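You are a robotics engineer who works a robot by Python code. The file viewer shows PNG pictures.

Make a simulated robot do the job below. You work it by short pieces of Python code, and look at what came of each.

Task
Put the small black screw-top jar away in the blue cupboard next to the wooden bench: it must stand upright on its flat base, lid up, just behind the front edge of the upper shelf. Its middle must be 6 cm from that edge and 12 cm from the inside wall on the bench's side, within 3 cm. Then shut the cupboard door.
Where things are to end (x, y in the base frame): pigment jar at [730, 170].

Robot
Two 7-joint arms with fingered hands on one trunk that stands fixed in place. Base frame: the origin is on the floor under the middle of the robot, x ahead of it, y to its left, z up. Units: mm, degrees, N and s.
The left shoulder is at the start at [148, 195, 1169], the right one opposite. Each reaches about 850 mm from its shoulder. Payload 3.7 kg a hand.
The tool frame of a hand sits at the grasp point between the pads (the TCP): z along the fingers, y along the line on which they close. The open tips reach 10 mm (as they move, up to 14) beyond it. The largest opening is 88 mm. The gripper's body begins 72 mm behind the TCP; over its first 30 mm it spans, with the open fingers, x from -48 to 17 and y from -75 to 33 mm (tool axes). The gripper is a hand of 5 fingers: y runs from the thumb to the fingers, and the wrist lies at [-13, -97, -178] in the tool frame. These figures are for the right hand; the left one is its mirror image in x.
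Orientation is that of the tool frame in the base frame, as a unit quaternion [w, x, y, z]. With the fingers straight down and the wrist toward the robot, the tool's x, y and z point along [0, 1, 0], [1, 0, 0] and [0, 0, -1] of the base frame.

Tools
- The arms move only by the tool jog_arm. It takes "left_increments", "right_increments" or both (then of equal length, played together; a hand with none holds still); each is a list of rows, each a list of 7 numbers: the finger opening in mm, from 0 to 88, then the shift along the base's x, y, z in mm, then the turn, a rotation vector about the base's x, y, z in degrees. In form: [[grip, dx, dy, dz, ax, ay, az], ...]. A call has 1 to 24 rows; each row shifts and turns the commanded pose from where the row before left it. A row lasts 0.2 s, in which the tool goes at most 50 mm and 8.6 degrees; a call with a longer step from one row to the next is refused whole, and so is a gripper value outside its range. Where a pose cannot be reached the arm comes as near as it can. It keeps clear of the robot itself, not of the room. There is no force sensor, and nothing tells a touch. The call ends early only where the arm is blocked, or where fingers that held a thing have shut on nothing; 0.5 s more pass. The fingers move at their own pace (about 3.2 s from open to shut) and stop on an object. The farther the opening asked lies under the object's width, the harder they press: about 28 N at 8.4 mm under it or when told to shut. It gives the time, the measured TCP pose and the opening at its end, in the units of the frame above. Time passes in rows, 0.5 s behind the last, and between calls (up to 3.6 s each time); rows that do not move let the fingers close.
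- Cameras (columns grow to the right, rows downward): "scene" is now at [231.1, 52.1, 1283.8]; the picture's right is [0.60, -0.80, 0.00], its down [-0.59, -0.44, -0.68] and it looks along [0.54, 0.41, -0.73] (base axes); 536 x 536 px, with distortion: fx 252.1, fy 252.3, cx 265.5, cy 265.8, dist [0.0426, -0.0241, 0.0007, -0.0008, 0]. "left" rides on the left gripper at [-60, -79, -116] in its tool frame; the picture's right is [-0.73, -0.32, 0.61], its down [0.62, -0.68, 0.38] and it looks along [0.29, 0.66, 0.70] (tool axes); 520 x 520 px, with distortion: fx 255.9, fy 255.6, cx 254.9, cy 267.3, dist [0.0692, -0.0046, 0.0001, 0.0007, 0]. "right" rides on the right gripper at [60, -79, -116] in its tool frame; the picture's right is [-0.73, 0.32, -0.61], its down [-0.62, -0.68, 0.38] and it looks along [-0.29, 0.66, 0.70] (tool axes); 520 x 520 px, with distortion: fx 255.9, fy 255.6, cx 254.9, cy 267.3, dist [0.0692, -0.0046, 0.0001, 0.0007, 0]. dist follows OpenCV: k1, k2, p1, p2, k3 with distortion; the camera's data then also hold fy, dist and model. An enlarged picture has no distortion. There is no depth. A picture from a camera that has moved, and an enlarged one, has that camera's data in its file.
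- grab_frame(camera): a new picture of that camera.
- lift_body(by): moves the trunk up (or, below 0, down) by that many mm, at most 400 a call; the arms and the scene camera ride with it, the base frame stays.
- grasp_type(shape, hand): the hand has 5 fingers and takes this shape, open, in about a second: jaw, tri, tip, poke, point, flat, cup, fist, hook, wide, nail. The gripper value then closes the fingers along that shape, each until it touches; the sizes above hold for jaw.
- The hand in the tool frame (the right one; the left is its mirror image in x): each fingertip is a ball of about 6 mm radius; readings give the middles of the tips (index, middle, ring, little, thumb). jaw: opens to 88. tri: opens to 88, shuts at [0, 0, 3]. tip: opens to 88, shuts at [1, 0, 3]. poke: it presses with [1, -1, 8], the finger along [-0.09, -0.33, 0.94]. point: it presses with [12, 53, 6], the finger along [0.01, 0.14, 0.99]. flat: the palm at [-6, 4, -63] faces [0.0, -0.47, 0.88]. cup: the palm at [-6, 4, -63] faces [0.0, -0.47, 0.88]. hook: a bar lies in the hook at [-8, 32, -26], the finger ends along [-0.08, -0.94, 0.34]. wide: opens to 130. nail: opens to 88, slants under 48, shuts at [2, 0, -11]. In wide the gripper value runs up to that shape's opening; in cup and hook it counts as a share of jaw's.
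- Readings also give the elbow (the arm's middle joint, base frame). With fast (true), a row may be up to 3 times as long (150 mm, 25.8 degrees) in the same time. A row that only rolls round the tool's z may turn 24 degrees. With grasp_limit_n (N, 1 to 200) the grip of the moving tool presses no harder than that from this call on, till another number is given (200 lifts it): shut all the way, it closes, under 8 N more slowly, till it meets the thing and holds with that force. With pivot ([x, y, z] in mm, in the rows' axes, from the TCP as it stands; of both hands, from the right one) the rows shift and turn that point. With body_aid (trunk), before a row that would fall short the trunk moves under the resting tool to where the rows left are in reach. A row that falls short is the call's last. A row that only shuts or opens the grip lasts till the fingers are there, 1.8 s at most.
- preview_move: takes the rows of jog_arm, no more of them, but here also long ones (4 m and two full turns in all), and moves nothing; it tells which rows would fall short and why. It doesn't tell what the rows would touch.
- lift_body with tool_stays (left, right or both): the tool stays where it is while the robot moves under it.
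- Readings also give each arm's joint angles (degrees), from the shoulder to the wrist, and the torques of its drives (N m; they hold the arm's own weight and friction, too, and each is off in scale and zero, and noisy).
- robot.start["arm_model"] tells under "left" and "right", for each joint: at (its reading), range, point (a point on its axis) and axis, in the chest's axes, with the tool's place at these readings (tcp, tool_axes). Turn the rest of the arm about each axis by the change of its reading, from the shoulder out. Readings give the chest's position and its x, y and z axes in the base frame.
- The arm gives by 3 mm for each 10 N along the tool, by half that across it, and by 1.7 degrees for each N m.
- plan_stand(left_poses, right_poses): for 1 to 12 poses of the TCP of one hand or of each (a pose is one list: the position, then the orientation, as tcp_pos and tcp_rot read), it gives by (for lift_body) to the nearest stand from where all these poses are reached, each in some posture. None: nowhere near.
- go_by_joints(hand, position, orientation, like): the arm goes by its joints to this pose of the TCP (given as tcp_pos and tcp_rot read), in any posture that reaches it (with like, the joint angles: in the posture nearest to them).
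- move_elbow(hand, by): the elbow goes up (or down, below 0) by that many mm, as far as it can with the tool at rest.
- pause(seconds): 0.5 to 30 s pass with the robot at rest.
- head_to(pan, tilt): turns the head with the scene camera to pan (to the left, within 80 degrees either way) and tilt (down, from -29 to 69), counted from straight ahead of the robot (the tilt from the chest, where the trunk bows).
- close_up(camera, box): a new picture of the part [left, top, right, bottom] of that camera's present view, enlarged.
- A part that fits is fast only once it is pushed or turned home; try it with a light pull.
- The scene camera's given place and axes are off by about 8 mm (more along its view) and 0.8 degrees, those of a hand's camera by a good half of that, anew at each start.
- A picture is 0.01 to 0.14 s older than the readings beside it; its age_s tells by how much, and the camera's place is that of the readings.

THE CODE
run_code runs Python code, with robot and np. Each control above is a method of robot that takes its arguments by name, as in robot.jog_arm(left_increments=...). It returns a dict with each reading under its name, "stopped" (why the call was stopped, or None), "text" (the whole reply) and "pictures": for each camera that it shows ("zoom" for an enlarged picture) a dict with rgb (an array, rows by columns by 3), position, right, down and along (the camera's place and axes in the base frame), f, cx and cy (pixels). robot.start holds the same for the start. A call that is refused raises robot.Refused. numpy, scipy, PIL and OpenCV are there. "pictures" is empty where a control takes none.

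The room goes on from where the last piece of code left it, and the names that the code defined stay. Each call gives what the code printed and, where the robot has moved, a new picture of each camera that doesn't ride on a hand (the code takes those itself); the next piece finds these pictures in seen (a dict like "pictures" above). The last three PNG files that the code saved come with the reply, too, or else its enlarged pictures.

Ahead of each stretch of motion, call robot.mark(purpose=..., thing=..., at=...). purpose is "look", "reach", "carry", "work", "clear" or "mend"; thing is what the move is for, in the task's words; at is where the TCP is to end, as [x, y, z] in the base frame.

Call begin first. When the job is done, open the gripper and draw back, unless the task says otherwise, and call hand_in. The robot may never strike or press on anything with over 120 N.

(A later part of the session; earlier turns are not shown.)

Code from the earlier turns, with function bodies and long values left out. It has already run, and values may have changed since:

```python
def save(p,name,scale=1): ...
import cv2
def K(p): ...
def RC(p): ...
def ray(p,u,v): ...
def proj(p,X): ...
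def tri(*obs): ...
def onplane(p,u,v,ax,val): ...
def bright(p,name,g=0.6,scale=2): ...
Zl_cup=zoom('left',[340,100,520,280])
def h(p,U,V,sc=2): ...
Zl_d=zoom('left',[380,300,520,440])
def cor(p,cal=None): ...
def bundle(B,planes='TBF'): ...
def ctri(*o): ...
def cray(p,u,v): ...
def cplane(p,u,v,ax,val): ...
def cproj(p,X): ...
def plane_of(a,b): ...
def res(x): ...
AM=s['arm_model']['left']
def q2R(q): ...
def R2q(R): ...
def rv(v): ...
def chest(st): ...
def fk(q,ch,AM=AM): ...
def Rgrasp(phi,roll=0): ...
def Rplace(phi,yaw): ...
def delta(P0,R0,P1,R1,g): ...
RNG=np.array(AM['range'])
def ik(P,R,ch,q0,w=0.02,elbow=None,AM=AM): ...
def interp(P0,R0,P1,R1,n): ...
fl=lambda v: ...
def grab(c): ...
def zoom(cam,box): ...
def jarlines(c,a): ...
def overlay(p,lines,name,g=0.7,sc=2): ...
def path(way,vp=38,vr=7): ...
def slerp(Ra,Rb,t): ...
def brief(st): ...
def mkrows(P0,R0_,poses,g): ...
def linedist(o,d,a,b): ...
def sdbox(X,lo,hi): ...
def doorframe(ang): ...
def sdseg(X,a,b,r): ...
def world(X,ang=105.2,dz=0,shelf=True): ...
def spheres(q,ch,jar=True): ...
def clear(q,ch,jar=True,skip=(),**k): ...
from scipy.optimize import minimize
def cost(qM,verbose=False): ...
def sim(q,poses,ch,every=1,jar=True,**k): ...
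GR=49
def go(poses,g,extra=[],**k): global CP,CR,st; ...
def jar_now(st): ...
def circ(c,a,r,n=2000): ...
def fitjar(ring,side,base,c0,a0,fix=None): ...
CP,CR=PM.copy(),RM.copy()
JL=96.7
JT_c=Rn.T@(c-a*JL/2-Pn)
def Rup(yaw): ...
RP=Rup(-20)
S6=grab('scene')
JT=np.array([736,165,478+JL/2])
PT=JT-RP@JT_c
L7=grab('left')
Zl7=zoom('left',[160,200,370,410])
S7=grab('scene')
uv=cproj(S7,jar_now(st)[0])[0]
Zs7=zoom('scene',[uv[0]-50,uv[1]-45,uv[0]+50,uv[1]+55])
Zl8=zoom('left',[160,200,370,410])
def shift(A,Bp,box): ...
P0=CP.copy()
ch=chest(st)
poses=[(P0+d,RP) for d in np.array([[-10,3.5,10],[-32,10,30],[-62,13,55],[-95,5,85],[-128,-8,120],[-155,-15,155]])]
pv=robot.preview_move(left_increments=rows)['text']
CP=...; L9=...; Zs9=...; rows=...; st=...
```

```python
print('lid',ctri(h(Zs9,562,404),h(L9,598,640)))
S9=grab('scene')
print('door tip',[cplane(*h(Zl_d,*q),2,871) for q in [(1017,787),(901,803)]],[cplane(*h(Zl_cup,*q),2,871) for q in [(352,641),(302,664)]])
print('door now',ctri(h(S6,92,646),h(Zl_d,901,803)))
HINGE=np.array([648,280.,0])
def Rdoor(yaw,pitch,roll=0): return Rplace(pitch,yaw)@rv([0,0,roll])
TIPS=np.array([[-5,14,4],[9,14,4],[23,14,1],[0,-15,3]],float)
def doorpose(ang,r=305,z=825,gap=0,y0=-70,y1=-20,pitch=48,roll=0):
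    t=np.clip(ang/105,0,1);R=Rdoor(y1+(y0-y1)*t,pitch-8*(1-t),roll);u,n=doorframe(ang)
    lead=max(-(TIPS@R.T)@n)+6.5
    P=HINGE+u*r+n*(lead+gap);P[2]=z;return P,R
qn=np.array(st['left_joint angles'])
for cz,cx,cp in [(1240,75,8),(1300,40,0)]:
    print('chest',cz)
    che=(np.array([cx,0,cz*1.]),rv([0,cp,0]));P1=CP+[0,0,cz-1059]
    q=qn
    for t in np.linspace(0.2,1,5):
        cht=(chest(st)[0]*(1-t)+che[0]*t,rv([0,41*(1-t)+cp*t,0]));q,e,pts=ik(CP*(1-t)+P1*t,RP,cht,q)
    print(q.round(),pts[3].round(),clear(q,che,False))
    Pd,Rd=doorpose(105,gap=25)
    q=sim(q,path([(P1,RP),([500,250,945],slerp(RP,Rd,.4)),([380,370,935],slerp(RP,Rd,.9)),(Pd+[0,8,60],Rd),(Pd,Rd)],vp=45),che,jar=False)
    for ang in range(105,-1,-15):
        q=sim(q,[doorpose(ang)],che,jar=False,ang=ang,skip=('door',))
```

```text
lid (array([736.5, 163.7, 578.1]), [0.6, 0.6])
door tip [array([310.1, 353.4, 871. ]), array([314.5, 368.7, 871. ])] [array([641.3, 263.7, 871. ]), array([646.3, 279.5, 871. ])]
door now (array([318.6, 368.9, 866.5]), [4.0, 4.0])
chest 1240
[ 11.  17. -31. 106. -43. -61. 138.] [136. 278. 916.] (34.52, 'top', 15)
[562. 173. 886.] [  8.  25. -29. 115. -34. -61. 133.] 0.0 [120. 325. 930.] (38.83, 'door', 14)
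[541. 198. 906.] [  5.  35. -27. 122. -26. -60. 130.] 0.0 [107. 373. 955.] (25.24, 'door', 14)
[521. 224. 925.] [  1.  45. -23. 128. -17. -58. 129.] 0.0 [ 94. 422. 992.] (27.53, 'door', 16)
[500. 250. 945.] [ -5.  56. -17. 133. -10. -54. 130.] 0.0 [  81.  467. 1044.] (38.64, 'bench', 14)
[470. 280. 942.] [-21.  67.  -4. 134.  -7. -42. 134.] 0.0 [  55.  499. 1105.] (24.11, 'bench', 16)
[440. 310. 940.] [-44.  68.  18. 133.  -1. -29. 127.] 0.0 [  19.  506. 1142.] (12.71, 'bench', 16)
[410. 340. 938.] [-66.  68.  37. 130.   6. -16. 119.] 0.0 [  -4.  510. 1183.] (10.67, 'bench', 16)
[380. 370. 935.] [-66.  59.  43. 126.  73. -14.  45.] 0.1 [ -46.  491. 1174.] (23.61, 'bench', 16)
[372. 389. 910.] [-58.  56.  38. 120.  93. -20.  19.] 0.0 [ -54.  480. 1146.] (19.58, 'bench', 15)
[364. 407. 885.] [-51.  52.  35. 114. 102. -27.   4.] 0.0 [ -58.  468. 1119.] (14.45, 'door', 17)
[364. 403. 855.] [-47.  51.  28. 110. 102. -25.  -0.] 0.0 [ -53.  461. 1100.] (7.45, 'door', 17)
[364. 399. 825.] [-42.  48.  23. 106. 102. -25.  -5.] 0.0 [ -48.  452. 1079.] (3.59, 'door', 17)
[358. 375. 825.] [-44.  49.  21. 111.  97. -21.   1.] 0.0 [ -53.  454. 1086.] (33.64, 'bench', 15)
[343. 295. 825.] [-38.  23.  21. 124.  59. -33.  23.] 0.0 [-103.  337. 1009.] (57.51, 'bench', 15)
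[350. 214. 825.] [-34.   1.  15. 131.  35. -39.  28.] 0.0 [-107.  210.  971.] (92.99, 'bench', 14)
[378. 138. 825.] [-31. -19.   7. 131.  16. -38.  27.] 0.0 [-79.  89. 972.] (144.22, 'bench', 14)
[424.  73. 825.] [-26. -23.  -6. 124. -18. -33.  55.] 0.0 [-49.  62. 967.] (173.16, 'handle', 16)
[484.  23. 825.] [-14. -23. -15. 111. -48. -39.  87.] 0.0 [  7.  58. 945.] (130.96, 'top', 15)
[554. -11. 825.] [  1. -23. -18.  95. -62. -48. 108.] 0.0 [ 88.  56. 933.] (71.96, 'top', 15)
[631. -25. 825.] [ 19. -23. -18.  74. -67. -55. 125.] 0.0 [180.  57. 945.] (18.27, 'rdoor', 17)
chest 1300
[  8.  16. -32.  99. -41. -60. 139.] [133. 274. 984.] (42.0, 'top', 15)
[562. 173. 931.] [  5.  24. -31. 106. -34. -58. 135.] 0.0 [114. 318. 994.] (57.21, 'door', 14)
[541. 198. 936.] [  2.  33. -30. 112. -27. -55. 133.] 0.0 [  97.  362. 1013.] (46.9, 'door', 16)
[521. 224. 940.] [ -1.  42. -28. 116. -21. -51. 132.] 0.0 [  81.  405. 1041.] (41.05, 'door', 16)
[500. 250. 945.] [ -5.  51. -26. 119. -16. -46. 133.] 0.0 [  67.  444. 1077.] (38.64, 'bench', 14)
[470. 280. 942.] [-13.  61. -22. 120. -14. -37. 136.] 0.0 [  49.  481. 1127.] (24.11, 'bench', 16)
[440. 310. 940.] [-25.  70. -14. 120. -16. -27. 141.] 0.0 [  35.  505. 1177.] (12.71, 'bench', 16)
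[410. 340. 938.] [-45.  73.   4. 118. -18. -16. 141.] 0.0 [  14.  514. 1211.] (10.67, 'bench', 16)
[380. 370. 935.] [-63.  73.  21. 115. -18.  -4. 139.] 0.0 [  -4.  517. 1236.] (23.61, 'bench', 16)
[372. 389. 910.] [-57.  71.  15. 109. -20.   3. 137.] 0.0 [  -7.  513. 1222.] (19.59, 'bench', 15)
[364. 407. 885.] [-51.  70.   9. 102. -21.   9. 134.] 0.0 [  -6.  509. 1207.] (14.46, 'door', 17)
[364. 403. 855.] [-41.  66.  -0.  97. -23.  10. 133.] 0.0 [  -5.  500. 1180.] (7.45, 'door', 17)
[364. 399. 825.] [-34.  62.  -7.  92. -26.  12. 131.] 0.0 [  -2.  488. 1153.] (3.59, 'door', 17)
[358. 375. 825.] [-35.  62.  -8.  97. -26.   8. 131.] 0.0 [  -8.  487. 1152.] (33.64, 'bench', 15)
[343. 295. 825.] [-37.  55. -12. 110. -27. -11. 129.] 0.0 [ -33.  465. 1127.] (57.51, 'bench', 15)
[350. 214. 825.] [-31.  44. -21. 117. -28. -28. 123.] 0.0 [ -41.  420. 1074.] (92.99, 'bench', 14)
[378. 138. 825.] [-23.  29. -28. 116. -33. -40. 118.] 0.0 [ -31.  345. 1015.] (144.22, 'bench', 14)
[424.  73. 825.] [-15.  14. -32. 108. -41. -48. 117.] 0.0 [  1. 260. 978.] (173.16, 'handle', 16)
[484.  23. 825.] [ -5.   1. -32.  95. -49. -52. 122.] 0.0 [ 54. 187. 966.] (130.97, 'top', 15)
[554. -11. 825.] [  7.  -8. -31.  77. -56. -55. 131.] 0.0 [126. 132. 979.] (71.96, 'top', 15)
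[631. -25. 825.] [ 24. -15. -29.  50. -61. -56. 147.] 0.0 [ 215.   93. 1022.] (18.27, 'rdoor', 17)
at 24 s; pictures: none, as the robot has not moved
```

```python
AXS=np.array(AM['axis']);AXS/=np.linalg.norm(AXS,axis=1)[:,None];PTS=np.array(AM['point']);AT=np.array(AM['at']);TA=np.array(AM['tool_axes']).T;TC=np.array(AM['tcp'])
KS=[np.array([[0,-a[2],a[1]],[a[2],0,-a[0]],[-a[1],a[0],0]]) for a in AXS];KK=[k@k for k in KS];I3=np.eye(3)
def fk(q,ch,AM=None):
    R=I3;t=np.zeros(3);pts=np.zeros((7,3));axs=np.zeros((7,3));d=np.radians(np.array(q)-AT)
    for i in range(7):
        pts[i]=R@PTS[i]+t;axs[i]=R@AXS[i]
        R=R@(I3+np.sin(d[i])*KS[i]+(1-np.cos(d[i]))*KK[i]);t=pts[i]-R@PTS[i]
    c,C=ch
    return c+C@(R@TC+t),C@R@TA,pts@C.T+c,axs@C.T
def fik(P,R,ch,q):
    q=np.array(q,float)
    for _ in range(3):
        p,r,pts,ax=fk(q,ch);E=R@r.T;w=.5*np.array([E[2,1]-E[1,2],E[0,2]-E[2,0],E[1,0]-E[0,1]])
        J=np.r_[np.cross(ax,p-pts).T,ax.T*230];e=np.r_[P-p,w*230]
        q+=np.degrees(J.T@np.linalg.solve(J@J.T+25*np.eye(6),e))
    return q
HAND=[([13,-70,-142],40),([13,-45,-110],42),([14,-15,-85],36),([14,20,-62],34),([0,40,-22],12),([28,40,-25],16),([0,14,3],9),([24,14,0],9),([0,-15,3],8),([0,-35,-35],15),([-60,-79,-122],27),([-30,-79,-135],22)]
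def doorpose(ang,prm,r=305,z=828,gap=0):
    t=np.clip(ang/105,0,1);R=slerp(Rdoor(*prm[3:6]),Rdoor(*prm[:3]),t);u,n=doorframe(ang)
    lead=max(-(TIPS@R.T)@n)+6.5
    P=HINGE+u*r+n*(lead+gap);P[2]=z;return P,R
def approach(P1,R1,prm):
    Pd,Rd=doorpose(105,prm,gap=22)
    return path([(P1,R1),([480,235,945],slerp(R1,Rd,.4)),([375,345,935],slerp(R1,Rd,.8)),(Pd+[0,5,65],slerp(R1,Rd,.95)),(Pd,Rd)],vp=42)
def evalp(prm,che,q,P1):
    c=0
    for P,R in approach(P1,RP,prm)+[doorpose(a,prm) for a in np.linspace(105,0,11)]:
        q2=fik(P,R,che,q);c+=np.linalg.norm(q2-q);q=q2
        m=np.minimum(q-RNG[:,0],RNG[:,1]-q);c+=np.sum(np.maximum(0,np.array([25,20,20,10,20,12,20])-m)**2)*.2+max(0,25-abs(q[5]))**2*.1+max(0,q[1]-62)**2*.1
    for a in [105,70,35,0]:
        P,R=doorpose(a,prm);u,n=doorframe(a)
        for i,(o,r) in enumerate(HAND):
            if i in (6,7,8): continue
            X=P+R@np.array(o,float);d=np.hypot(max(0,(X-HINGE)@n),max(0,X[2]-(872 if a else 900)))-r
            c+=max(0,(10 if i in (4,5,9) else 25)-d)**2
    return c
best={}
for cz,cx,cp in [(1175,129,19.2),(1240,75,8),(1300,40,0)]:
    che=(np.array([cx,0,cz*1.]),rv([0,cp,0]));P1=CP+[0,0,cz-1059];q=qn
    for t in np.linspace(0.2,1,5):
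        cht=(chest(st)[0]*(1-t)+che[0]*t,rv([0,41*(1-t)+cp*t,0]));q=fik(CP*(1-t)+P1*t,RP,cht,q)
    if cz==1175: continue
    so=minimize(evalp,[-80,50,20,-20,45,20],args=(che,q,P1),method='Nelder-Mead',options=dict(maxfev=400,initial_simplex=np.array([-80,50,20,-20,45,20.])+np.r_[np.zeros((1,6)),20*np.eye(6)]))
    print(cz,so.x.round(),so.fun);best[cz]=so.x
    q=sim(q,approach(P1,RP,so.x),che,jar=False)
    for ang in range(105,-1,-15): q=sim(q,[doorpose(ang,so.x)],che,jar=False,ang=ang,skip=('door',))
```

```text
1240 [-76.  46.  39. -34.  26. -30.] 541.8985616197713
[562. 165. 882.] [  7.  25. -31. 113. -39. -58. 135.] 0.0 [118. 322. 929.] (53.13, 'door', 14)
[542. 182. 898.] [  4.  33. -30. 119. -36. -54. 134.] 0.0 [101. 366. 950.] (40.97, 'door', 14)
[521. 200. 914.] [  0.  42. -27. 124. -33. -50. 134.] 0.0 [ 86. 409. 980.] (37.61, 'door', 14)
[500. 217. 929.] [ -5.  51. -24. 128. -32. -44. 137.] 0.0 [  72.  447. 1019.] (44.17, 'door', 14)
[480. 235. 945.] [-13.  60. -17. 131. -33. -37. 141.] 0.0 [  59.  479. 1064.] (57.71, 'bench', 12)
[459. 257. 943.] [-26.  62.  -4. 130. -40. -25. 145.] 0.0 [  30.  488. 1090.] (44.92, 'bench', 14)
[438. 279. 941.] [-37.  58.   9. 127. -44. -10. 145.] 0.0 [  -6.  480. 1095.] (35.61, 'bench', 14)
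[417. 301. 939.] [-42.  52.  19. 124. -45.   5. 142.] 0.0 [ -36.  465. 1090.] (31.79, 'bench', 16)
[396. 323. 937.] [-44.  49.  26. 121. -45.  19. 137.] 0.0 [ -55.  454. 1087.] (33.5, 'bench', 16)
[375. 345. 935.] [-45.  47.  32. 116. -43.  32. 131.] 0.0 [ -63.  449. 1088.] (44.94, 'door', 16)
[369. 371. 914.] [-41.  48.  31. 107. -42.  43. 125.] 0.0 [ -50.  451. 1078.] (26.24, 'door', 17)
[362. 398. 893.] [-37.  49.  29.  98. -41.  53. 118.] 0.0 [ -32.  457. 1072.] (26.79, 'bench', 14)
[362. 395. 860.] [-32.  48.  23.  92. -42.  55. 113.] 0.0 [ -20.  451. 1056.] (23.9, 'bench', 14)
[362. 393. 828.] [-26.  47.  18.  87. -44.  58. 109.] 0.0 [  -6.  445. 1039.] (23.06, 'door', 15)
[357. 372. 828.] [-29.  46.  18.  91. -45.  55. 110.] 0.0 [ -17.  440. 1039.] (28.78, 'bench', 14)
[343. 293. 828.] [-37.  40.  14. 107. -46.  35. 119.] 0.0 [ -62.  413. 1039.] (49.79, 'bench', 14)
[350. 214. 828.] [-37.  38.   1. 118. -47.  12. 125.] 0.0 [ -68.  402. 1031.] (87.59, 'bench', 12)
[377. 139. 828.] [-27.  36. -17. 122. -40. -12. 123.] 0.0 [-40. 384. 996.] (132.46, 'bench', 12)
[422.  75. 828.] [-16.  24. -27. 120. -34. -29. 119.] 0.0 [ -7. 316. 943.] (172.92, 'handle', 16)
[482.  24. 828.] [ -7.   8. -29. 113. -35. -41. 119.] 0.0 [ 36. 226. 910.] (142.71, 'top', 13)
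[554. -10. 828.] [  4.  -6. -26. 100. -37. -48. 125.] 0.0 [ 98. 146. 907.] (86.61, 'top', 13)
[631. -25. 828.] [ 18. -16. -19.  83. -40. -53. 134.] 0.0 [175.  94. 929.] (22.21, 'rdoor', 17)
1300 [-68.  51.  35. -40.  29. -48.] 527.7658116926539
[562. 165. 930.] [  5.  24. -32. 105. -38. -57. 137.] 0.0 [114. 313. 992.] (67.76, 'door', 14)
[542. 182. 934.] [  2.  31. -32. 110. -35. -53. 136.] 0.0 [  96.  352. 1007.] (60.51, 'door', 14)
[521. 200. 938.] [ -1.  38. -31. 114. -33. -48. 135.] 0.0 [  79.  388. 1028.] (56.46, 'door', 14)
[500. 217. 941.] [ -5.  45. -30. 117. -33. -43. 136.] 0.0 [  64.  422. 1055.] (55.82, 'door', 14)
[480. 235. 945.] [-10.  52. -28. 119. -34. -37. 138.] 0.0 [  50.  450. 1085.] (58.32, 'door', 14)
[459. 257. 943.] [-17.  58. -23. 119. -38. -30. 143.] 0.0 [  33.  471. 1114.] (44.62, 'bench', 14)
[438. 279. 941.] [-26.  60. -13. 118. -45. -20. 147.] 0.0 [  11.  481. 1134.] (35.32, 'bench', 14)
[417. 301. 939.] [-36.  58.  -1. 116. -50.  -8. 147.] 0.0 [ -20.  476. 1138.] (31.74, 'bench', 16)
[396. 323. 937.] [-41.  53.  10. 114. -52.   6. 142.] 0.0 [ -48.  463. 1133.] (35.76, 'bench', 16)
[375. 345. 935.] [-45.  50.  17. 111. -51.  18. 136.] 0.0 [ -66.  455. 1131.] (45.16, 'door', 16)
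[368. 370. 914.] [-41.  48.  18. 103. -50.  29. 129.] 0.0 [ -60.  448. 1118.] (26.38, 'door', 17)
[362. 396. 893.] [-37.  48.  18.  94. -49.  39. 122.] 0.0 [ -47.  448. 1109.] (26.43, 'door', 17)
[362. 393. 860.] [-32.  45.  14.  88. -50.  42. 117.] 0.0 [ -35.  437. 1090.] (22.23, 'door', 17)
[362. 391. 828.] [-27.  43.  10.  82. -51.  46. 112.] 0.0 [ -21.  426. 1072.] (20.32, 'door', 17)
[356. 370. 828.] [-29.  42.  10.  86. -52.  42. 113.] 0.0 [ -32.  422. 1072.] (33.17, 'bench', 14)
[343. 291. 828.] [-36.  41.   2. 101. -52.  20. 126.] 0.0 [ -62.  416. 1081.] (53.72, 'bench', 14)
[350. 212. 828.] [-31.  45. -17. 110. -42.  -6. 129.] 0.0 [ -40.  425. 1079.] (91.07, 'bench', 12)
[378. 138. 828.] [-21.  38. -30. 113. -30. -25. 125.] 0.0 [ -11.  390. 1038.] (134.95, 'bench', 12)
[423.  74. 828.] [-12.  25. -34. 109. -24. -39. 124.] 0.0 [ 22. 320. 993.] (171.95, 'handle', 16)
[483.  23. 828.] [ -3.  11. -33. 100. -22. -48. 127.] 0.0 [ 69. 241. 969.] (146.13, 'top', 13)
[555. -11. 828.] [  8.  -1. -29.  85. -21. -53. 133.] 0.0 [133. 173. 975.] (89.63, 'top', 15)
[633. -25. 828.] [ 23. -10. -23.  63. -19. -53. 142.] 0.0 [ 212.  126. 1010.] (22.0, 'rdoor', 17)
at 24 s; pictures: none, as the robot has not moved
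```

```python
robot.mark(purpose='reach',thing='cupboard door',at=[362,393,828])
st=robot.lift_body(by=200);print(st['text'])
CP=np.array(st['left_tcp_pos']);ch=chest(st);qn=np.array(st['left_joint angles'])
S10=grab('scene')
def doorlines(ang):
    u,n=doorframe(ang);Z=np.array([0,0,1.])
    c=[HINGE+Z*871,HINGE+u*346+Z*871,HINGE+u*346+Z*80,HINGE+Z*80]
    return [np.linspace(a,b,20) for a,b in zip(c[:-1],c[1:])]
overlay(S10,doorlines(105),'a.png')
```

```text
time_s: 26.6
left_tcp_pos: [582.2, 148.2, 884.8]
left_tcp_rot: [0.513, 0.153, 0.84, -0.088]
left_gripper_width: 86.9
left_shape: jaw
left_fingertips: [[-6.4, 47.9, 3.1], [8.3, 50.4, 2.7], [23.7, 49.9, -0.2], [36.1, 48.1, -15.7], [0.6, -49.3, 0.8]]
left_joint angles: [10.8, 17.0, -31.2, 103.9, -42.9, -60.7, 138.9]
left_joint torques: [10.72, 1.49, 2.59, 5.93, -0.63, 0.55, 0.4]
left_elbow: [134.3, 273.1, 936.6]
right_tcp_pos: [600.9, -0.7, 1325.4]
right_tcp_rot: [-0.004, 0.707, 0.707, -0.004]
right_gripper_width: 88.0
right_shape: jaw
right_fingertips: [[5.7, 49.3, 2.8], [-8.5, 49.7, 3.0], [-23.0, 50.7, -0.1], [-36.0, 47.7, -16.3], [0.1, -50.0, 1.4]]
right_joint angles: [119.5, 18.5, -79.3, 82.5, -103.3, 94.5, -117.7]
right_joint torques: [17.13, 0.0, 7.21, -1.85, -0.17, -0.23, 0.08]
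right_elbow: [381.1, -271.4, 1390.7]
trunk travel left (down, up): [-276.0, 140.0]
chest position: [64.1, 0.7, 1259.2]
chest axes: [[0.9938, 0.0, -0.1109], [0.0, 1.0, -0.0001], [0.1109, 0.0001, 0.9938]]
head pan, tilt: [36.9, 47.1]
at 27 s; pictures: scene, a.png
```

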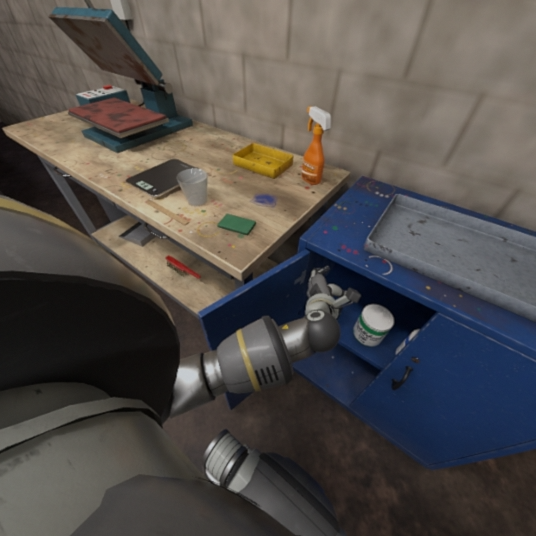

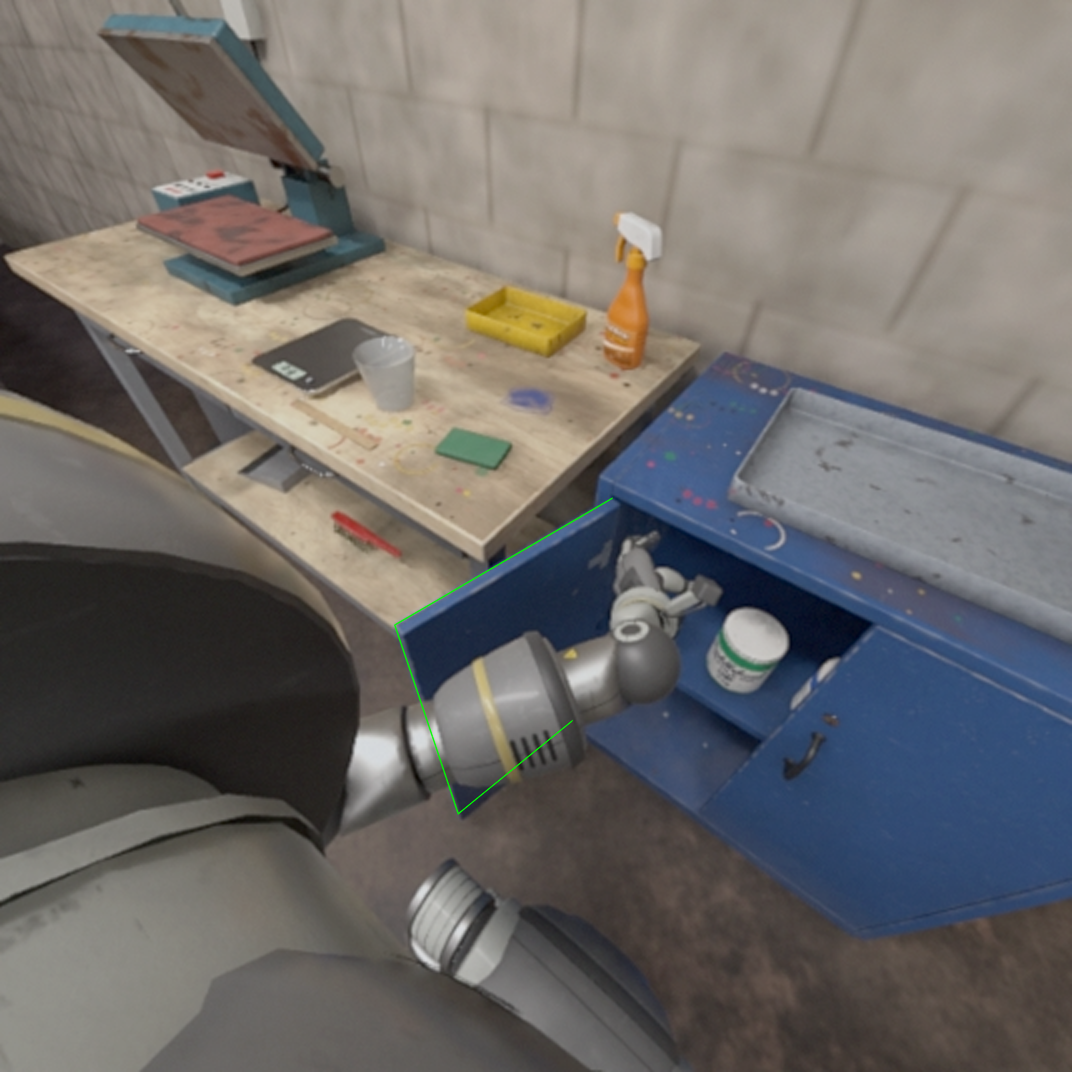

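```python
from scipy.interpolate import PchipInterpolator
print('base',[cplane(*h(S10,*a),2,z) for a in [(455,860),(600,940),(660,1010)] for z in (80,250)])
prm=np.array([-74,48,35,-28,32,-15.])
Pd,Rd=doorpose(105,prm,gap=20)
W=np.array([CP,[535,185,930],[475,240,955],[385,340,950],Pd+[0,6,65],Pd]);sd_=np.r_[0,np.cumsum(np.linalg.norm(np.diff(W,axis=0),axis=1))]
sp=PchipInterpolator(sd_/sd_[-1],W)
ts=np.linspace(0,1,14)[1:]
app=[(sp(t),slerp(RP,Rd,min(1,t/0.93))) for t in ts]
q=sim(qn,app,ch,jar=False)
angs=[106,103.5,100,95,89,83,77,71,65,59,53,47,41,35,29,24,19,15,11.5,8.5,6.5,5]
def dp(a):
    return doorpose(a,prm)
arc=[dp(a) for a in angs]
for a,p in zip(angs,arc): q=sim(q,[p],ch,jar=False,ang=a,skip=('door',))
for a in [105,70,35,0]:
    P,R=dp(a);u,n=doorframe(a)
    print(a,[round(float(np.hypot(max(0,(P+R@np.array(o,float)-HINGE)@n),max(0,(P+R@np.array(o,float))[2]-(872 if a else 900)))-r)) for o,r in HAND],(-(TIPS@R.T)@n).round(1))
print(robot.preview_move(left_increments=mkrows(CP,CR,app+arc[2::2]+[dp(0)],18))['text'])
print(np.abs(np.array([[np.linalg.norm(r[1:4]),np.linalg.norm(r[4:])] for r in mkrows(CP,CR,app+arc,18)])).max(0))
```

```text
base [array([244.7, 313.5,  80. ]), array([232.7, 280.3, 250. ]), array([319.2,  -6.2,  80. ]), array([297.4,   2.7, 250. ]), array([ 300.2, -148. ,   80. ]), array([ 280.9, -120.3,  250. ])]
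[561. 164. 909.] [  8.  25. -31. 113. -37. -59. 134.] 0.0 [119. 321. 949.] (58.58, 'door', 14)
[540. 181. 927.] [  5.  33. -30. 120. -32. -56. 132.] 0.0 [102. 366. 970.] (56.58, 'door', 14)
[516. 201. 941.] [  1.  43. -28. 125. -29. -52. 132.] 0.0 [  84.  412. 1002.] (58.76, 'door', 14)
[492. 224. 952.] [ -6.  53. -23. 129. -28. -45. 135.] 0.0 [  65.  453. 1045.] (64.31, 'door', 14)
[468. 247. 955.] [-17.  60. -15. 130. -32. -36. 140.] 0.0 [  44.  481. 1088.] (57.33, 'bench', 14)
[442. 272. 954.] [-32.  62.  -0. 129. -37. -24. 143.] 0.0 [  11.  490. 1116.] (47.21, 'bench', 14)
[417. 298. 953.] [-44.  58.  14. 127. -40.  -9. 142.] 0.0 [ -28.  482. 1126.] (43.38, 'bench', 16)
[395. 324. 952.] [-49.  53.  24. 123. -42.   6. 139.] 0.0 [ -55.  470. 1126.] (45.2, 'bench', 16)
[380. 349. 947.] [-49.  51.  29. 118. -41.  20. 135.] 0.0 [ -65.  463. 1124.] (52.45, 'bench', 16)
[368. 379. 925.] [-46.  50.  29. 109. -40.  33. 128.] 0.0 [ -61.  459. 1111.] (39.58, 'door', 17)
[362. 396. 895.] [-40.  50.  26. 100. -40.  42. 121.] 0.0 [ -45.  460. 1098.] (27.33, 'door', 17)
[362. 395. 865.] [-33.  51.  19.  93. -42.  48. 115.] 0.0 [ -24.  460. 1084.] (25.25, 'bench', 14)
[362. 390. 828.] [-28.  48.  14.  87. -44.  50. 111.] 0.0 [ -13.  448. 1061.] (20.41, 'door', 17)
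[358. 375. 828.] [-29.  47.  14.  90. -44.  48. 111.] 0.0 [ -20.  446. 1061.] (28.59, 'bench', 14)
[354. 363. 828.] [-31.  47.  14.  93. -45.  45. 112.] 0.0 [ -28.  442. 1061.] (32.89, 'bench', 14)
[350. 345. 828.] [-33.  45.  14.  97. -45.  41. 114.] 0.0 [ -40.  436. 1061.] (38.57, 'bench', 14)
[345. 319. 828.] [-36.  43.  12. 102. -46.  34. 116.] 0.0 [ -54.  427. 1060.] (44.96, 'bench', 14)
[343. 287. 828.] [-37.  41.   9. 108. -47.  26. 119.] 0.0 [ -66.  418. 1057.] (53.38, 'bench', 14)
[344. 255. 828.] [-38.  40.   5. 112. -48.  17. 121.] 0.0 [ -71.  411. 1054.] (68.48, 'bench', 14)
[348. 224. 828.] [-36.  39.  -2. 116. -49.   7. 123.] 0.0 [ -69.  406. 1047.] (86.38, 'bench', 12)
[355. 193. 828.] [-33.  39.  -9. 118. -48.  -2. 123.] 0.0 [ -61.  401. 1037.] (102.67, 'bench', 12)
[366. 163. 828.] [-29.  37. -16. 120. -45. -11. 122.] 0.0 [ -50.  390. 1020.] (120.83, 'bench', 12)
[380. 135. 828.] [-25.  33. -21. 120. -43. -19. 120.] 0.0 [ -39.  370. 1000.] (140.09, 'bench', 12)
[396. 108. 828.] [-21.  28. -25. 119. -42. -25. 118.] 0.0 [-28. 342. 979.] (159.93, 'bench', 12)
[415.  82. 828.] [-17.  22. -28. 117. -42. -30. 116.] 0.0 [-16. 309. 959.] (176.18, 'handle', 16)
[437.  59. 828.] [-13.  16. -29. 115. -42. -35. 116.] 0.0 [ -1. 273. 943.] (175.31, 'handle', 16)
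[461.  39. 828.] [-10.   9. -29. 111. -44. -38. 116.] 0.0 [ 16. 236. 932.] (159.68, 'top', 13)
[487.  21. 828.] [ -6.   3. -29. 106. -45. -41. 117.] 0.0 [ 37. 200. 926.] (137.46, 'top', 13)
[510.   8. 828.] [ -3.  -2. -28. 102. -47. -43. 119.] 0.0 [ 56. 173. 925.] (118.0, 'top', 13)
[534.  -3. 828.] [  1.  -6. -27.  97. -49. -45. 121.] 0.0 [ 78. 148. 926.] (98.01, 'top', 13)
[553. -10. 828.] [  4.  -9. -26.  93. -51. -46. 124.] 0.0 [ 97. 130. 930.] (81.93, 'top', 13)
[571. -16. 828.] [  7. -12. -24.  89. -52. -48. 126.] 0.0 [114. 116. 934.] (68.12, 'top', 13)
[587. -19. 828.] [ 10. -14. -23.  85. -53. -48. 128.] 0.0 [130. 105. 939.] (56.8, 'top', 13)
[597. -21. 828.] [ 12. -15. -22.  82. -54. -49. 129.] 0.0 [140.  99. 942.] (49.73, 'top', 13)
[605. -22. 828.] [ 13. -16. -22.  80. -54. -49. 131.] 0.0 [149.  95. 945.] (42.93, 'rdoor', 17)
105 [64, 42, 36, 26, 15, 36, 2, 23, 2, 15, 30, 52] [  5.6  -5.9 -19.    2.6]
70 [93, 65, 52, 35, 17, 33, 1, 19, 3, 26, 63, 86] [  6.7  -2.3 -13.7   1.8]
35 [113, 79, 59, 36, 14, 28, 1, 16, 7, 35, 93, 113] [ 8.5  0.9 -9.1 -0.2]
0 [114, 80, 58, 31, 8, 22, 1, 17, 12, 40, 89, 112] [10.5  2.5 -7.8 -2.7]
every row is in reach
left fingertips at the last pose, as now bent (base frame): [[652.0, 18.0, 822.0], [644.0, 20.0, 810.0], [634.0, 21.0, 800.0], [614.0, 26.0, 798.0], [615.0, -71.0, 840.0]]
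[38.81018756  6.7773737 ]
at 27 s; pictures: scene
```

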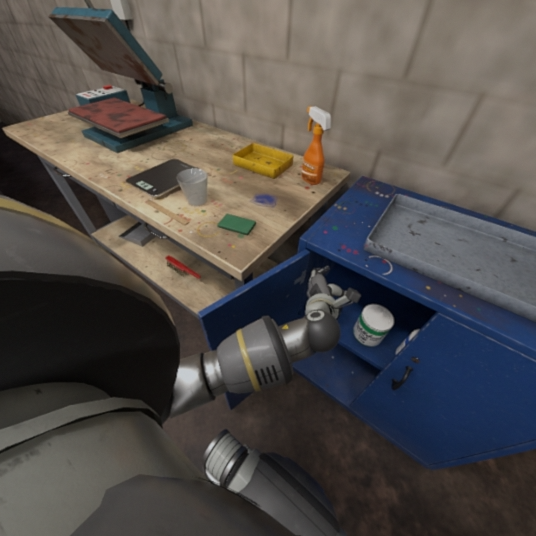

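```python
robot.mark(purpose='reach',thing='cupboard door',at=fl(Pd))
go(app,18)
print([l for l in st['text'].split('\n') if 'short' in l or 'reach' in l])
S11=grab('scene');overlay(S11,doorlines(105),'a.png')
L11=grab('left');overlay(L11,[],'b.png')
```

```text
stopped None
time_s 29.7
left_tcp_pos [361.2, 387.4, 827.3]
left_tcp_rot [0.34, 0.759, 0.542, -0.118]
left_gripper_width 17.2
left_fingertips [[-4.3, 15.8, 2.8], [9.1, 15.1, 3.1], [23.1, 16.3, -0.1], [35.7, 17.2, -10.2], [0.1, -15.8, 2.8]]
left_joint angles [-27.1, 46.5, 14.9, 87.3, -46.0, 50.9, 112.0]
left_joint torques [3.57, 11.88, 5.62, 2.94, 0.41, 0.46, 0.48]
left_elbow [-14.2, 440.6, 1055.2]
right_tcp_pos [598.7, 0.3, 1326.2]
chest position [63.8, -0.3, 1259.8]
chest axes [[0.994, 0.0, -0.1092], [0.0, 1.0, 0.0], [0.1092, 0.0, 0.994]]
trunk travel left (down, up) [-276.0, 140.0]
[]
at 30 s; pictures: scene, a.png, b.png
```

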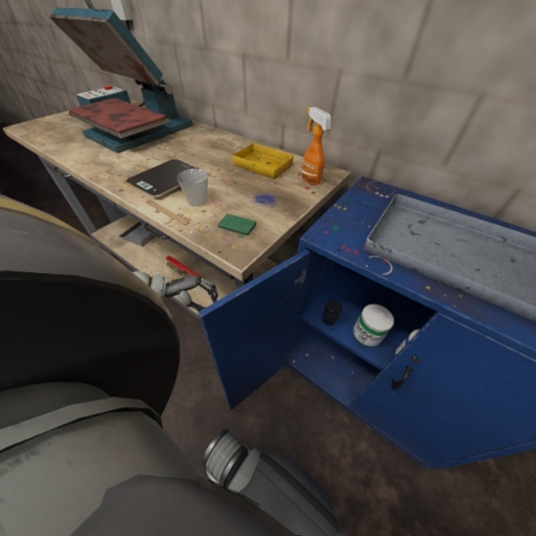

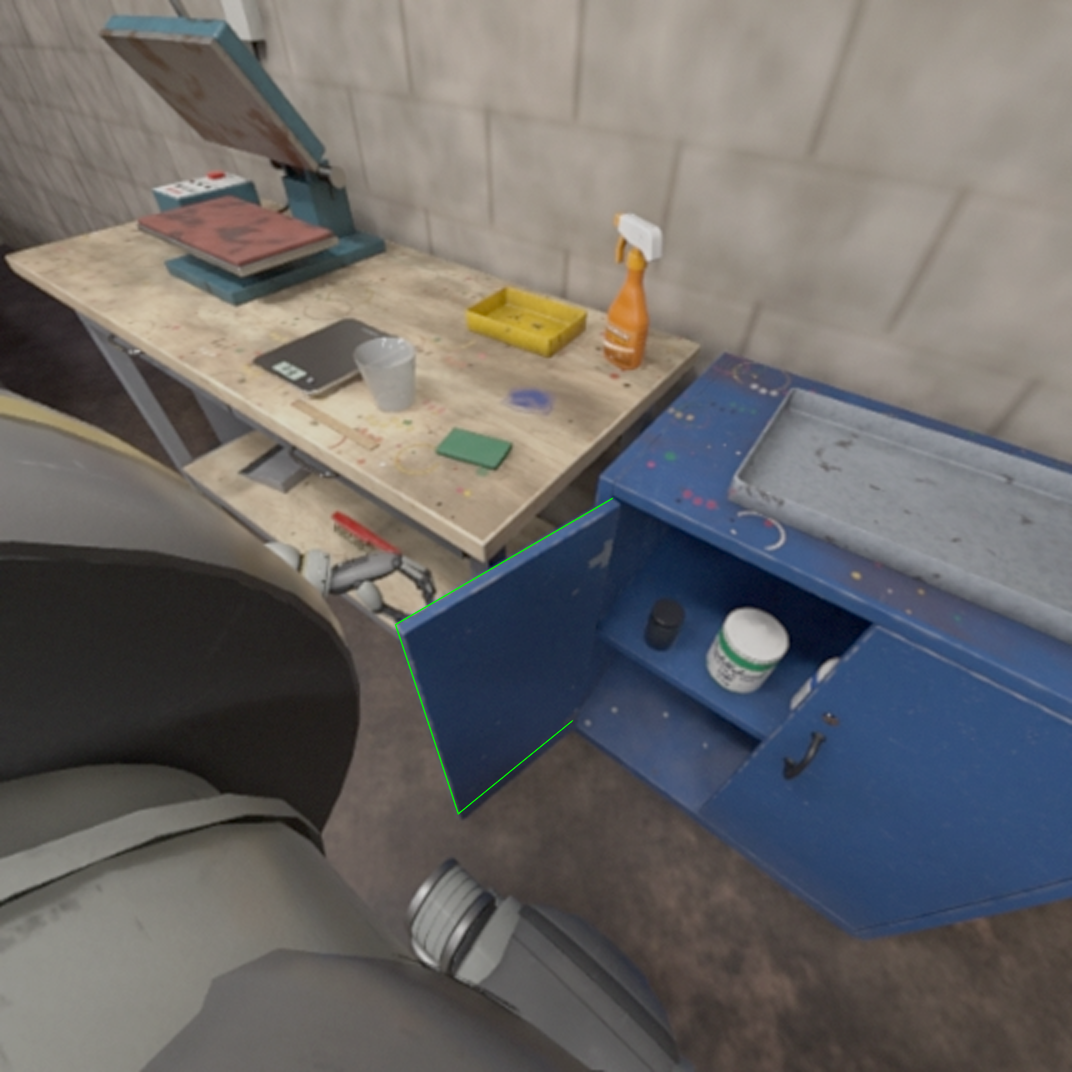

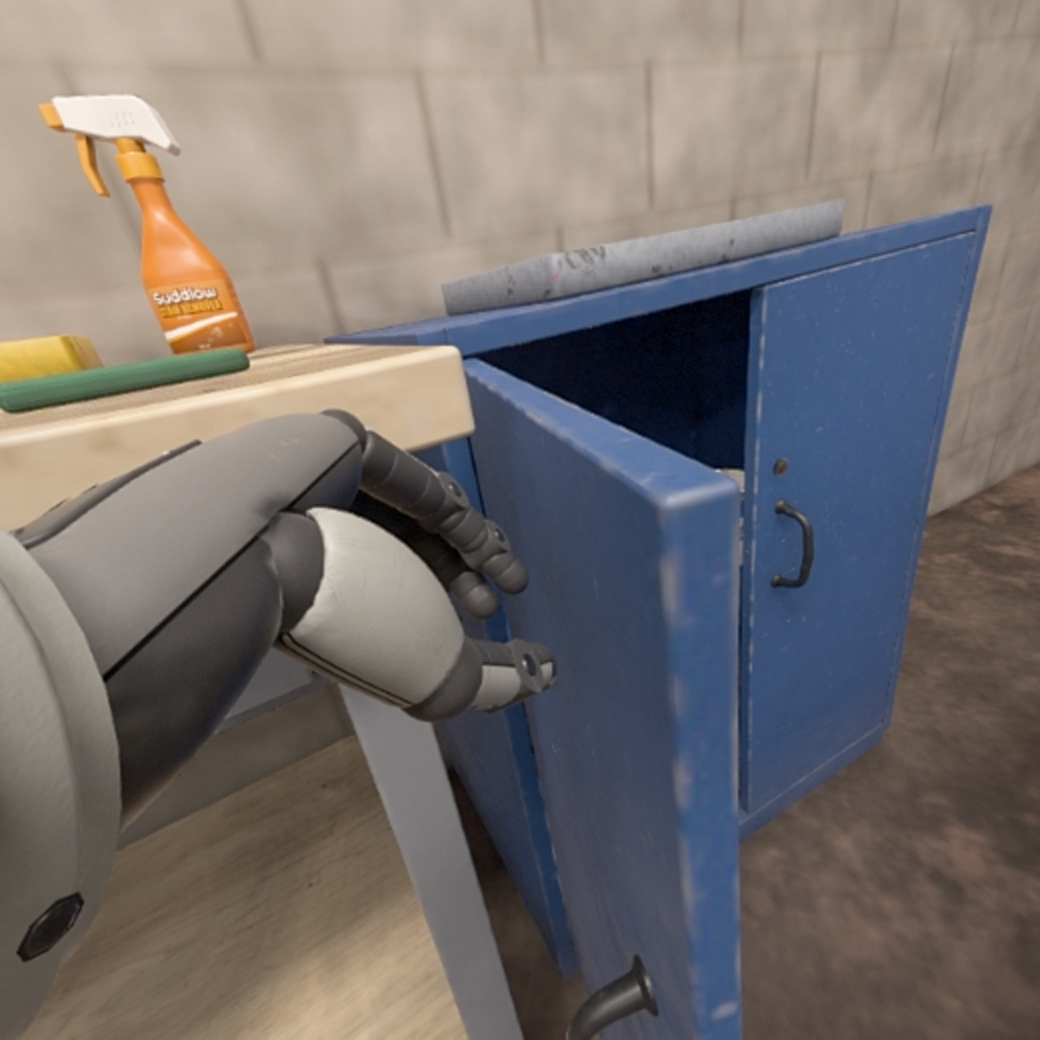

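```python
angs=[106.5,104.5,102,98.5,94,89,83.5,78,72.5,67,61.5,56,50.5,45,39.5,34,29,24,19.5,15.5,12,9,6.5,4.5]
arc=[dp(a) for a in angs]
pv=robot.preview_move(left_increments=mkrows(CP,CR,arc,18))['text'];print(pv)
if 'every row' in pv:
    robot.mark(purpose='work',thing='cupboard door',at=fl(dp(0)[0]))
    go(arc,18)
    print([l for l in st['text'].split('\n') if 'short' in l or 'reach' in l])
    Zs12=zoom('scene',[370,270,470,370]);overlay(Zs12,doorlines(4.5),'a.png')
    L12=grab('left');overlay(L12,[],'b.png')
    R12=grab('right');uvr=cproj(R12,[645,-66,871])[0];Zr12=zoom('right',[uvr[0]-50,uvr[1]-50,uvr[0]+50,uvr[1]+50]);overlay(Zr12,doorlines(4.5),'c.png')
```

```text
every row is in reach
left fingertips at the last pose, as now bent (base frame): [[618.0, -11.0, 829.0], [610.0, -10.0, 818.0], [600.0, -7.0, 808.0], [586.0, -1.0, 802.0], [603.0, -39.0, 831.0]]
stopped None
time_s 35.0
left_tcp_pos [606.6, -22.6, 829.3]
left_tcp_rot [0.451, 0.133, 0.865, -0.177]
left_gripper_width 17.2
left_fingertips [[-4.3, 15.8, 2.8], [9.1, 15.1, 3.1], [23.1, 16.3, -0.1], [35.7, 17.2, -10.2], [0.1, -15.8, 2.8]]
left_joint angles [22.7, -1.2, -42.1, 80.1, -41.0, -63.4, 145.4]
left_joint torques [12.53, -3.53, 1.78, 6.09, -0.55, 0.53, 0.37]
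left_elbow [195.8, 168.3, 944.6]
right_tcp_pos [599.0, 0.4, 1325.8]
chest position [62.2, 0.2, 1260.0]
chest axes [[0.9939, 0.0, -0.1103], [0.0, 1.0, 0.0], [0.1103, 0.0, 0.9939]]
trunk travel left (down, up) [-276.0, 140.0]
[]
at 35 s; pictures: scene, a.png, b.png, c.png
```

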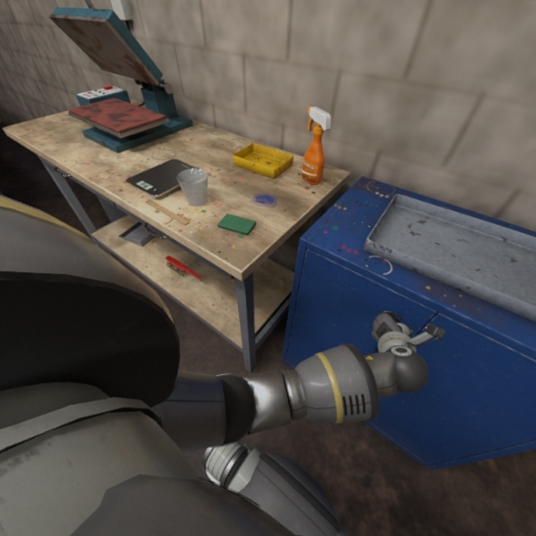

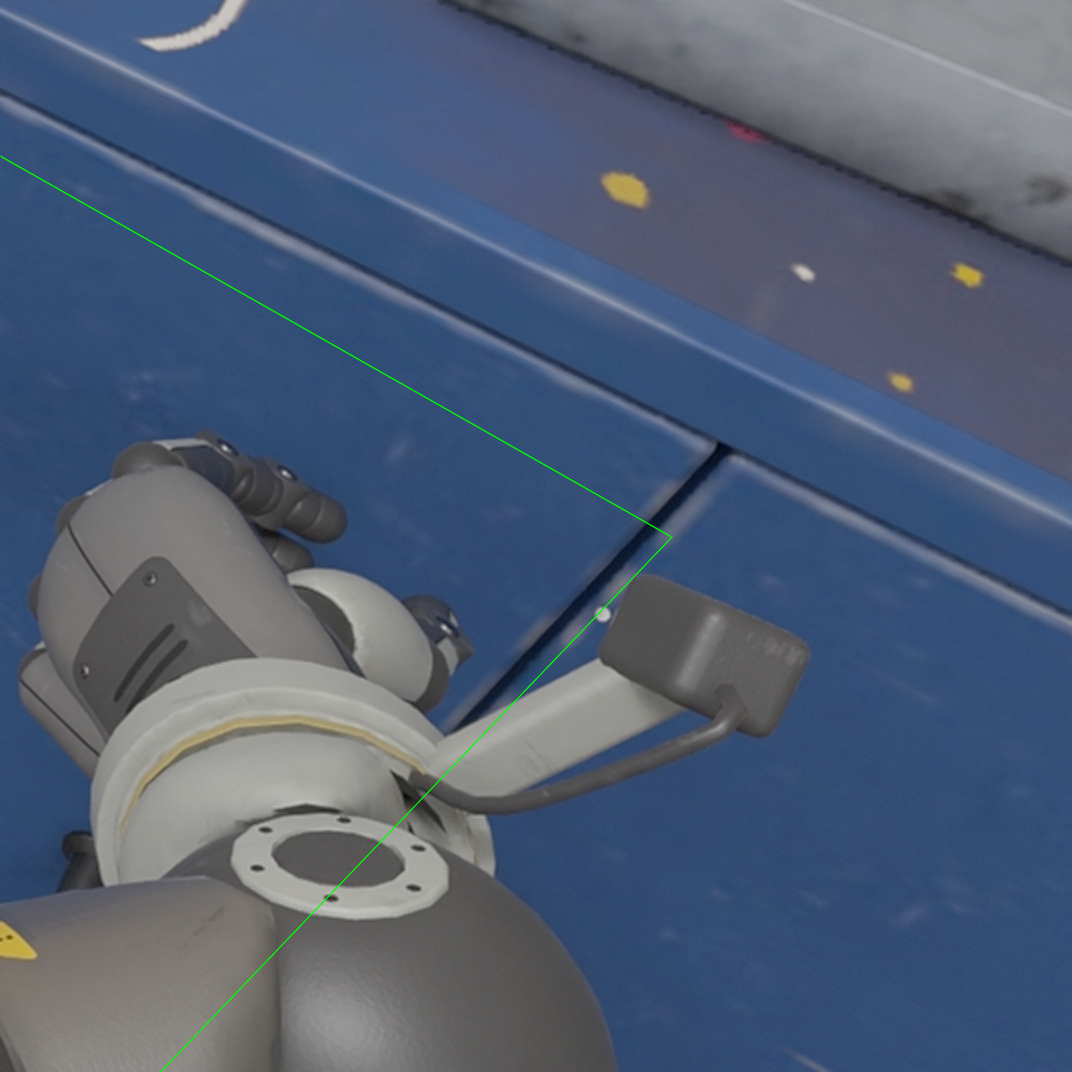

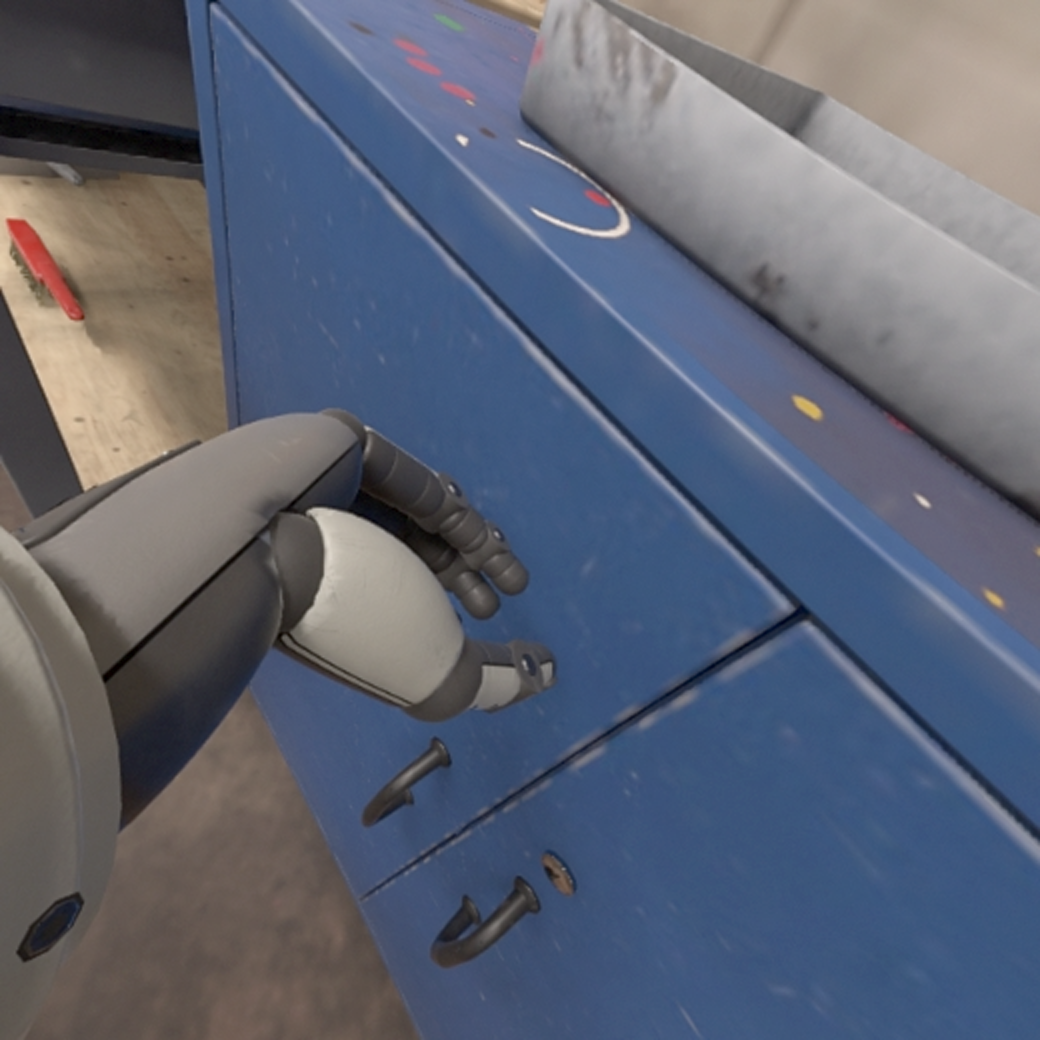

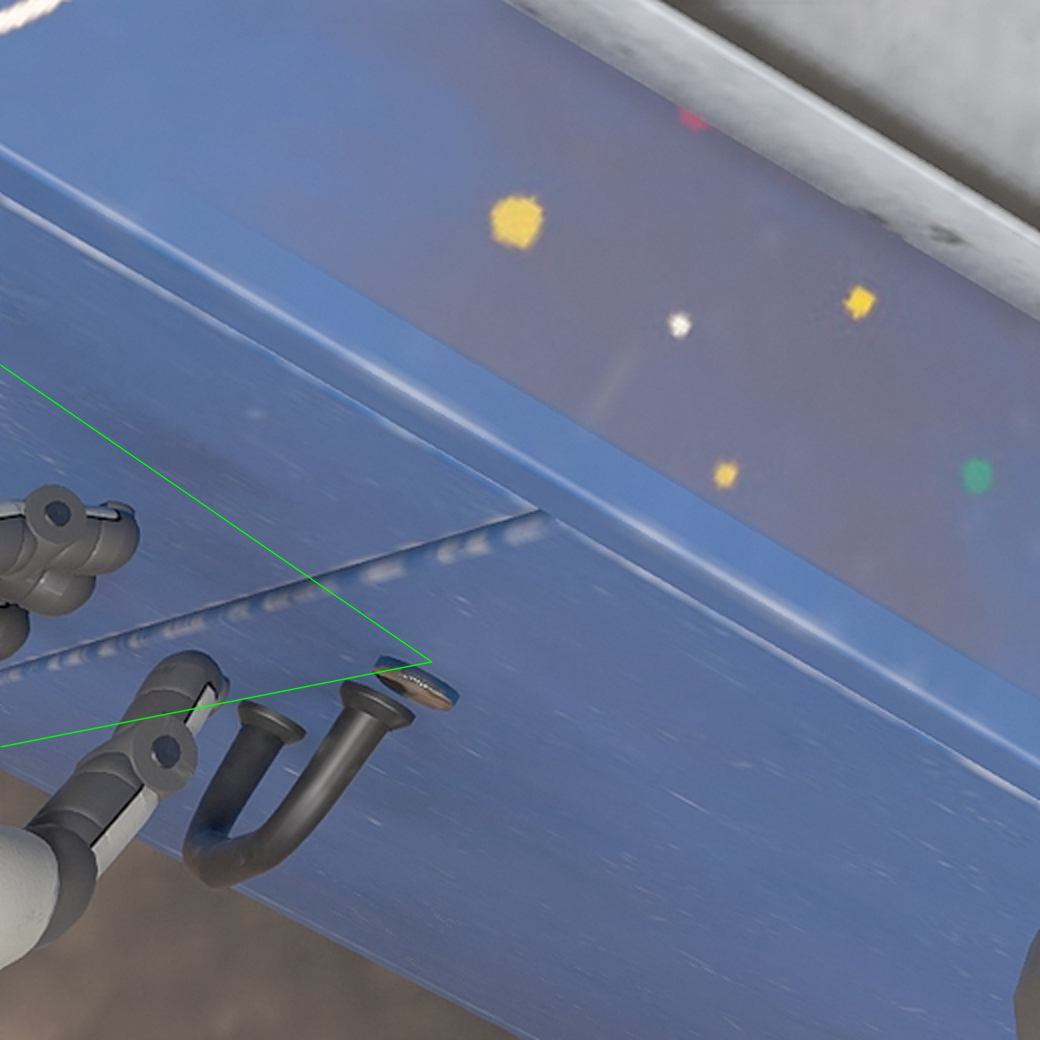

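```python
P0=CP.copy();D=np.array([-105,90,45.])
poses=[(P0+D*t,CR) for t in [.1,.28,.5,.72,.9,1]]
pv=robot.preview_move(left_increments=mkrows(CP,CR,poses,88))['text'];print(pv)
if 'every row' in pv:
    robot.mark(purpose='clear',thing='cupboard door',at=fl(P0+D))
    go(poses,88,extra=[[88,0,0,0,0,0,0]])
    Zs13=zoom('scene',[280,230,500,450]);overlay(Zs13,[],'a.png')
    L13=grab('left');uvl=cproj(L13,[648,-66,860])[0];print(uvl);overlay(L13,[],'b.png')
    Zr13=zoom('right',[uvr[0]-50,uvr[1]-50,uvr[0]+50,uvr[1]+50]);overlay(Zr13,[],'c.png')
```

```text
every row is in reach
left fingertips at the last pose, as now bent (base frame): [[513.0, 79.0, 874.0], [505.0, 80.0, 863.0], [495.0, 83.0, 853.0], [481.0, 89.0, 847.0], [498.0, 51.0, 876.0]]
stopped None
time_s 36.8
left_tcp_pos [501.1, 67.6, 875.3]
left_tcp_rot [0.45, 0.133, 0.865, -0.178]
left_gripper_width 82.8
left_fingertips [[-5.2, 48.7, 3.6], [8.4, 49.3, 3.9], [23.3, 49.8, -0.1], [33.5, 45.6, -15.1], [-0.3, -49.9, 1.1]]
left_joint angles [5.5, 15.2, -39.8, 114.6, -37.0, -72.0, 137.9]
left_joint torques [8.88, 0.78, 2.23, 6.06, -0.57, 0.58, 0.39]
left_elbow [100.0, 262.0, 931.9]
right_tcp_pos [598.7, 0.4, 1326.2]
chest position [62.5, 1.0, 1260.9]
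chest axes [[0.994, 0.0, -0.1091], [0.0, 1.0, 0.0], [0.1091, 0.0, 0.994]]
trunk travel left (down, up) [-276.0, 140.0]
[485.77160925 375.93609312]
at 37 s; pictures: scene, a.png, b.png, c.png
```

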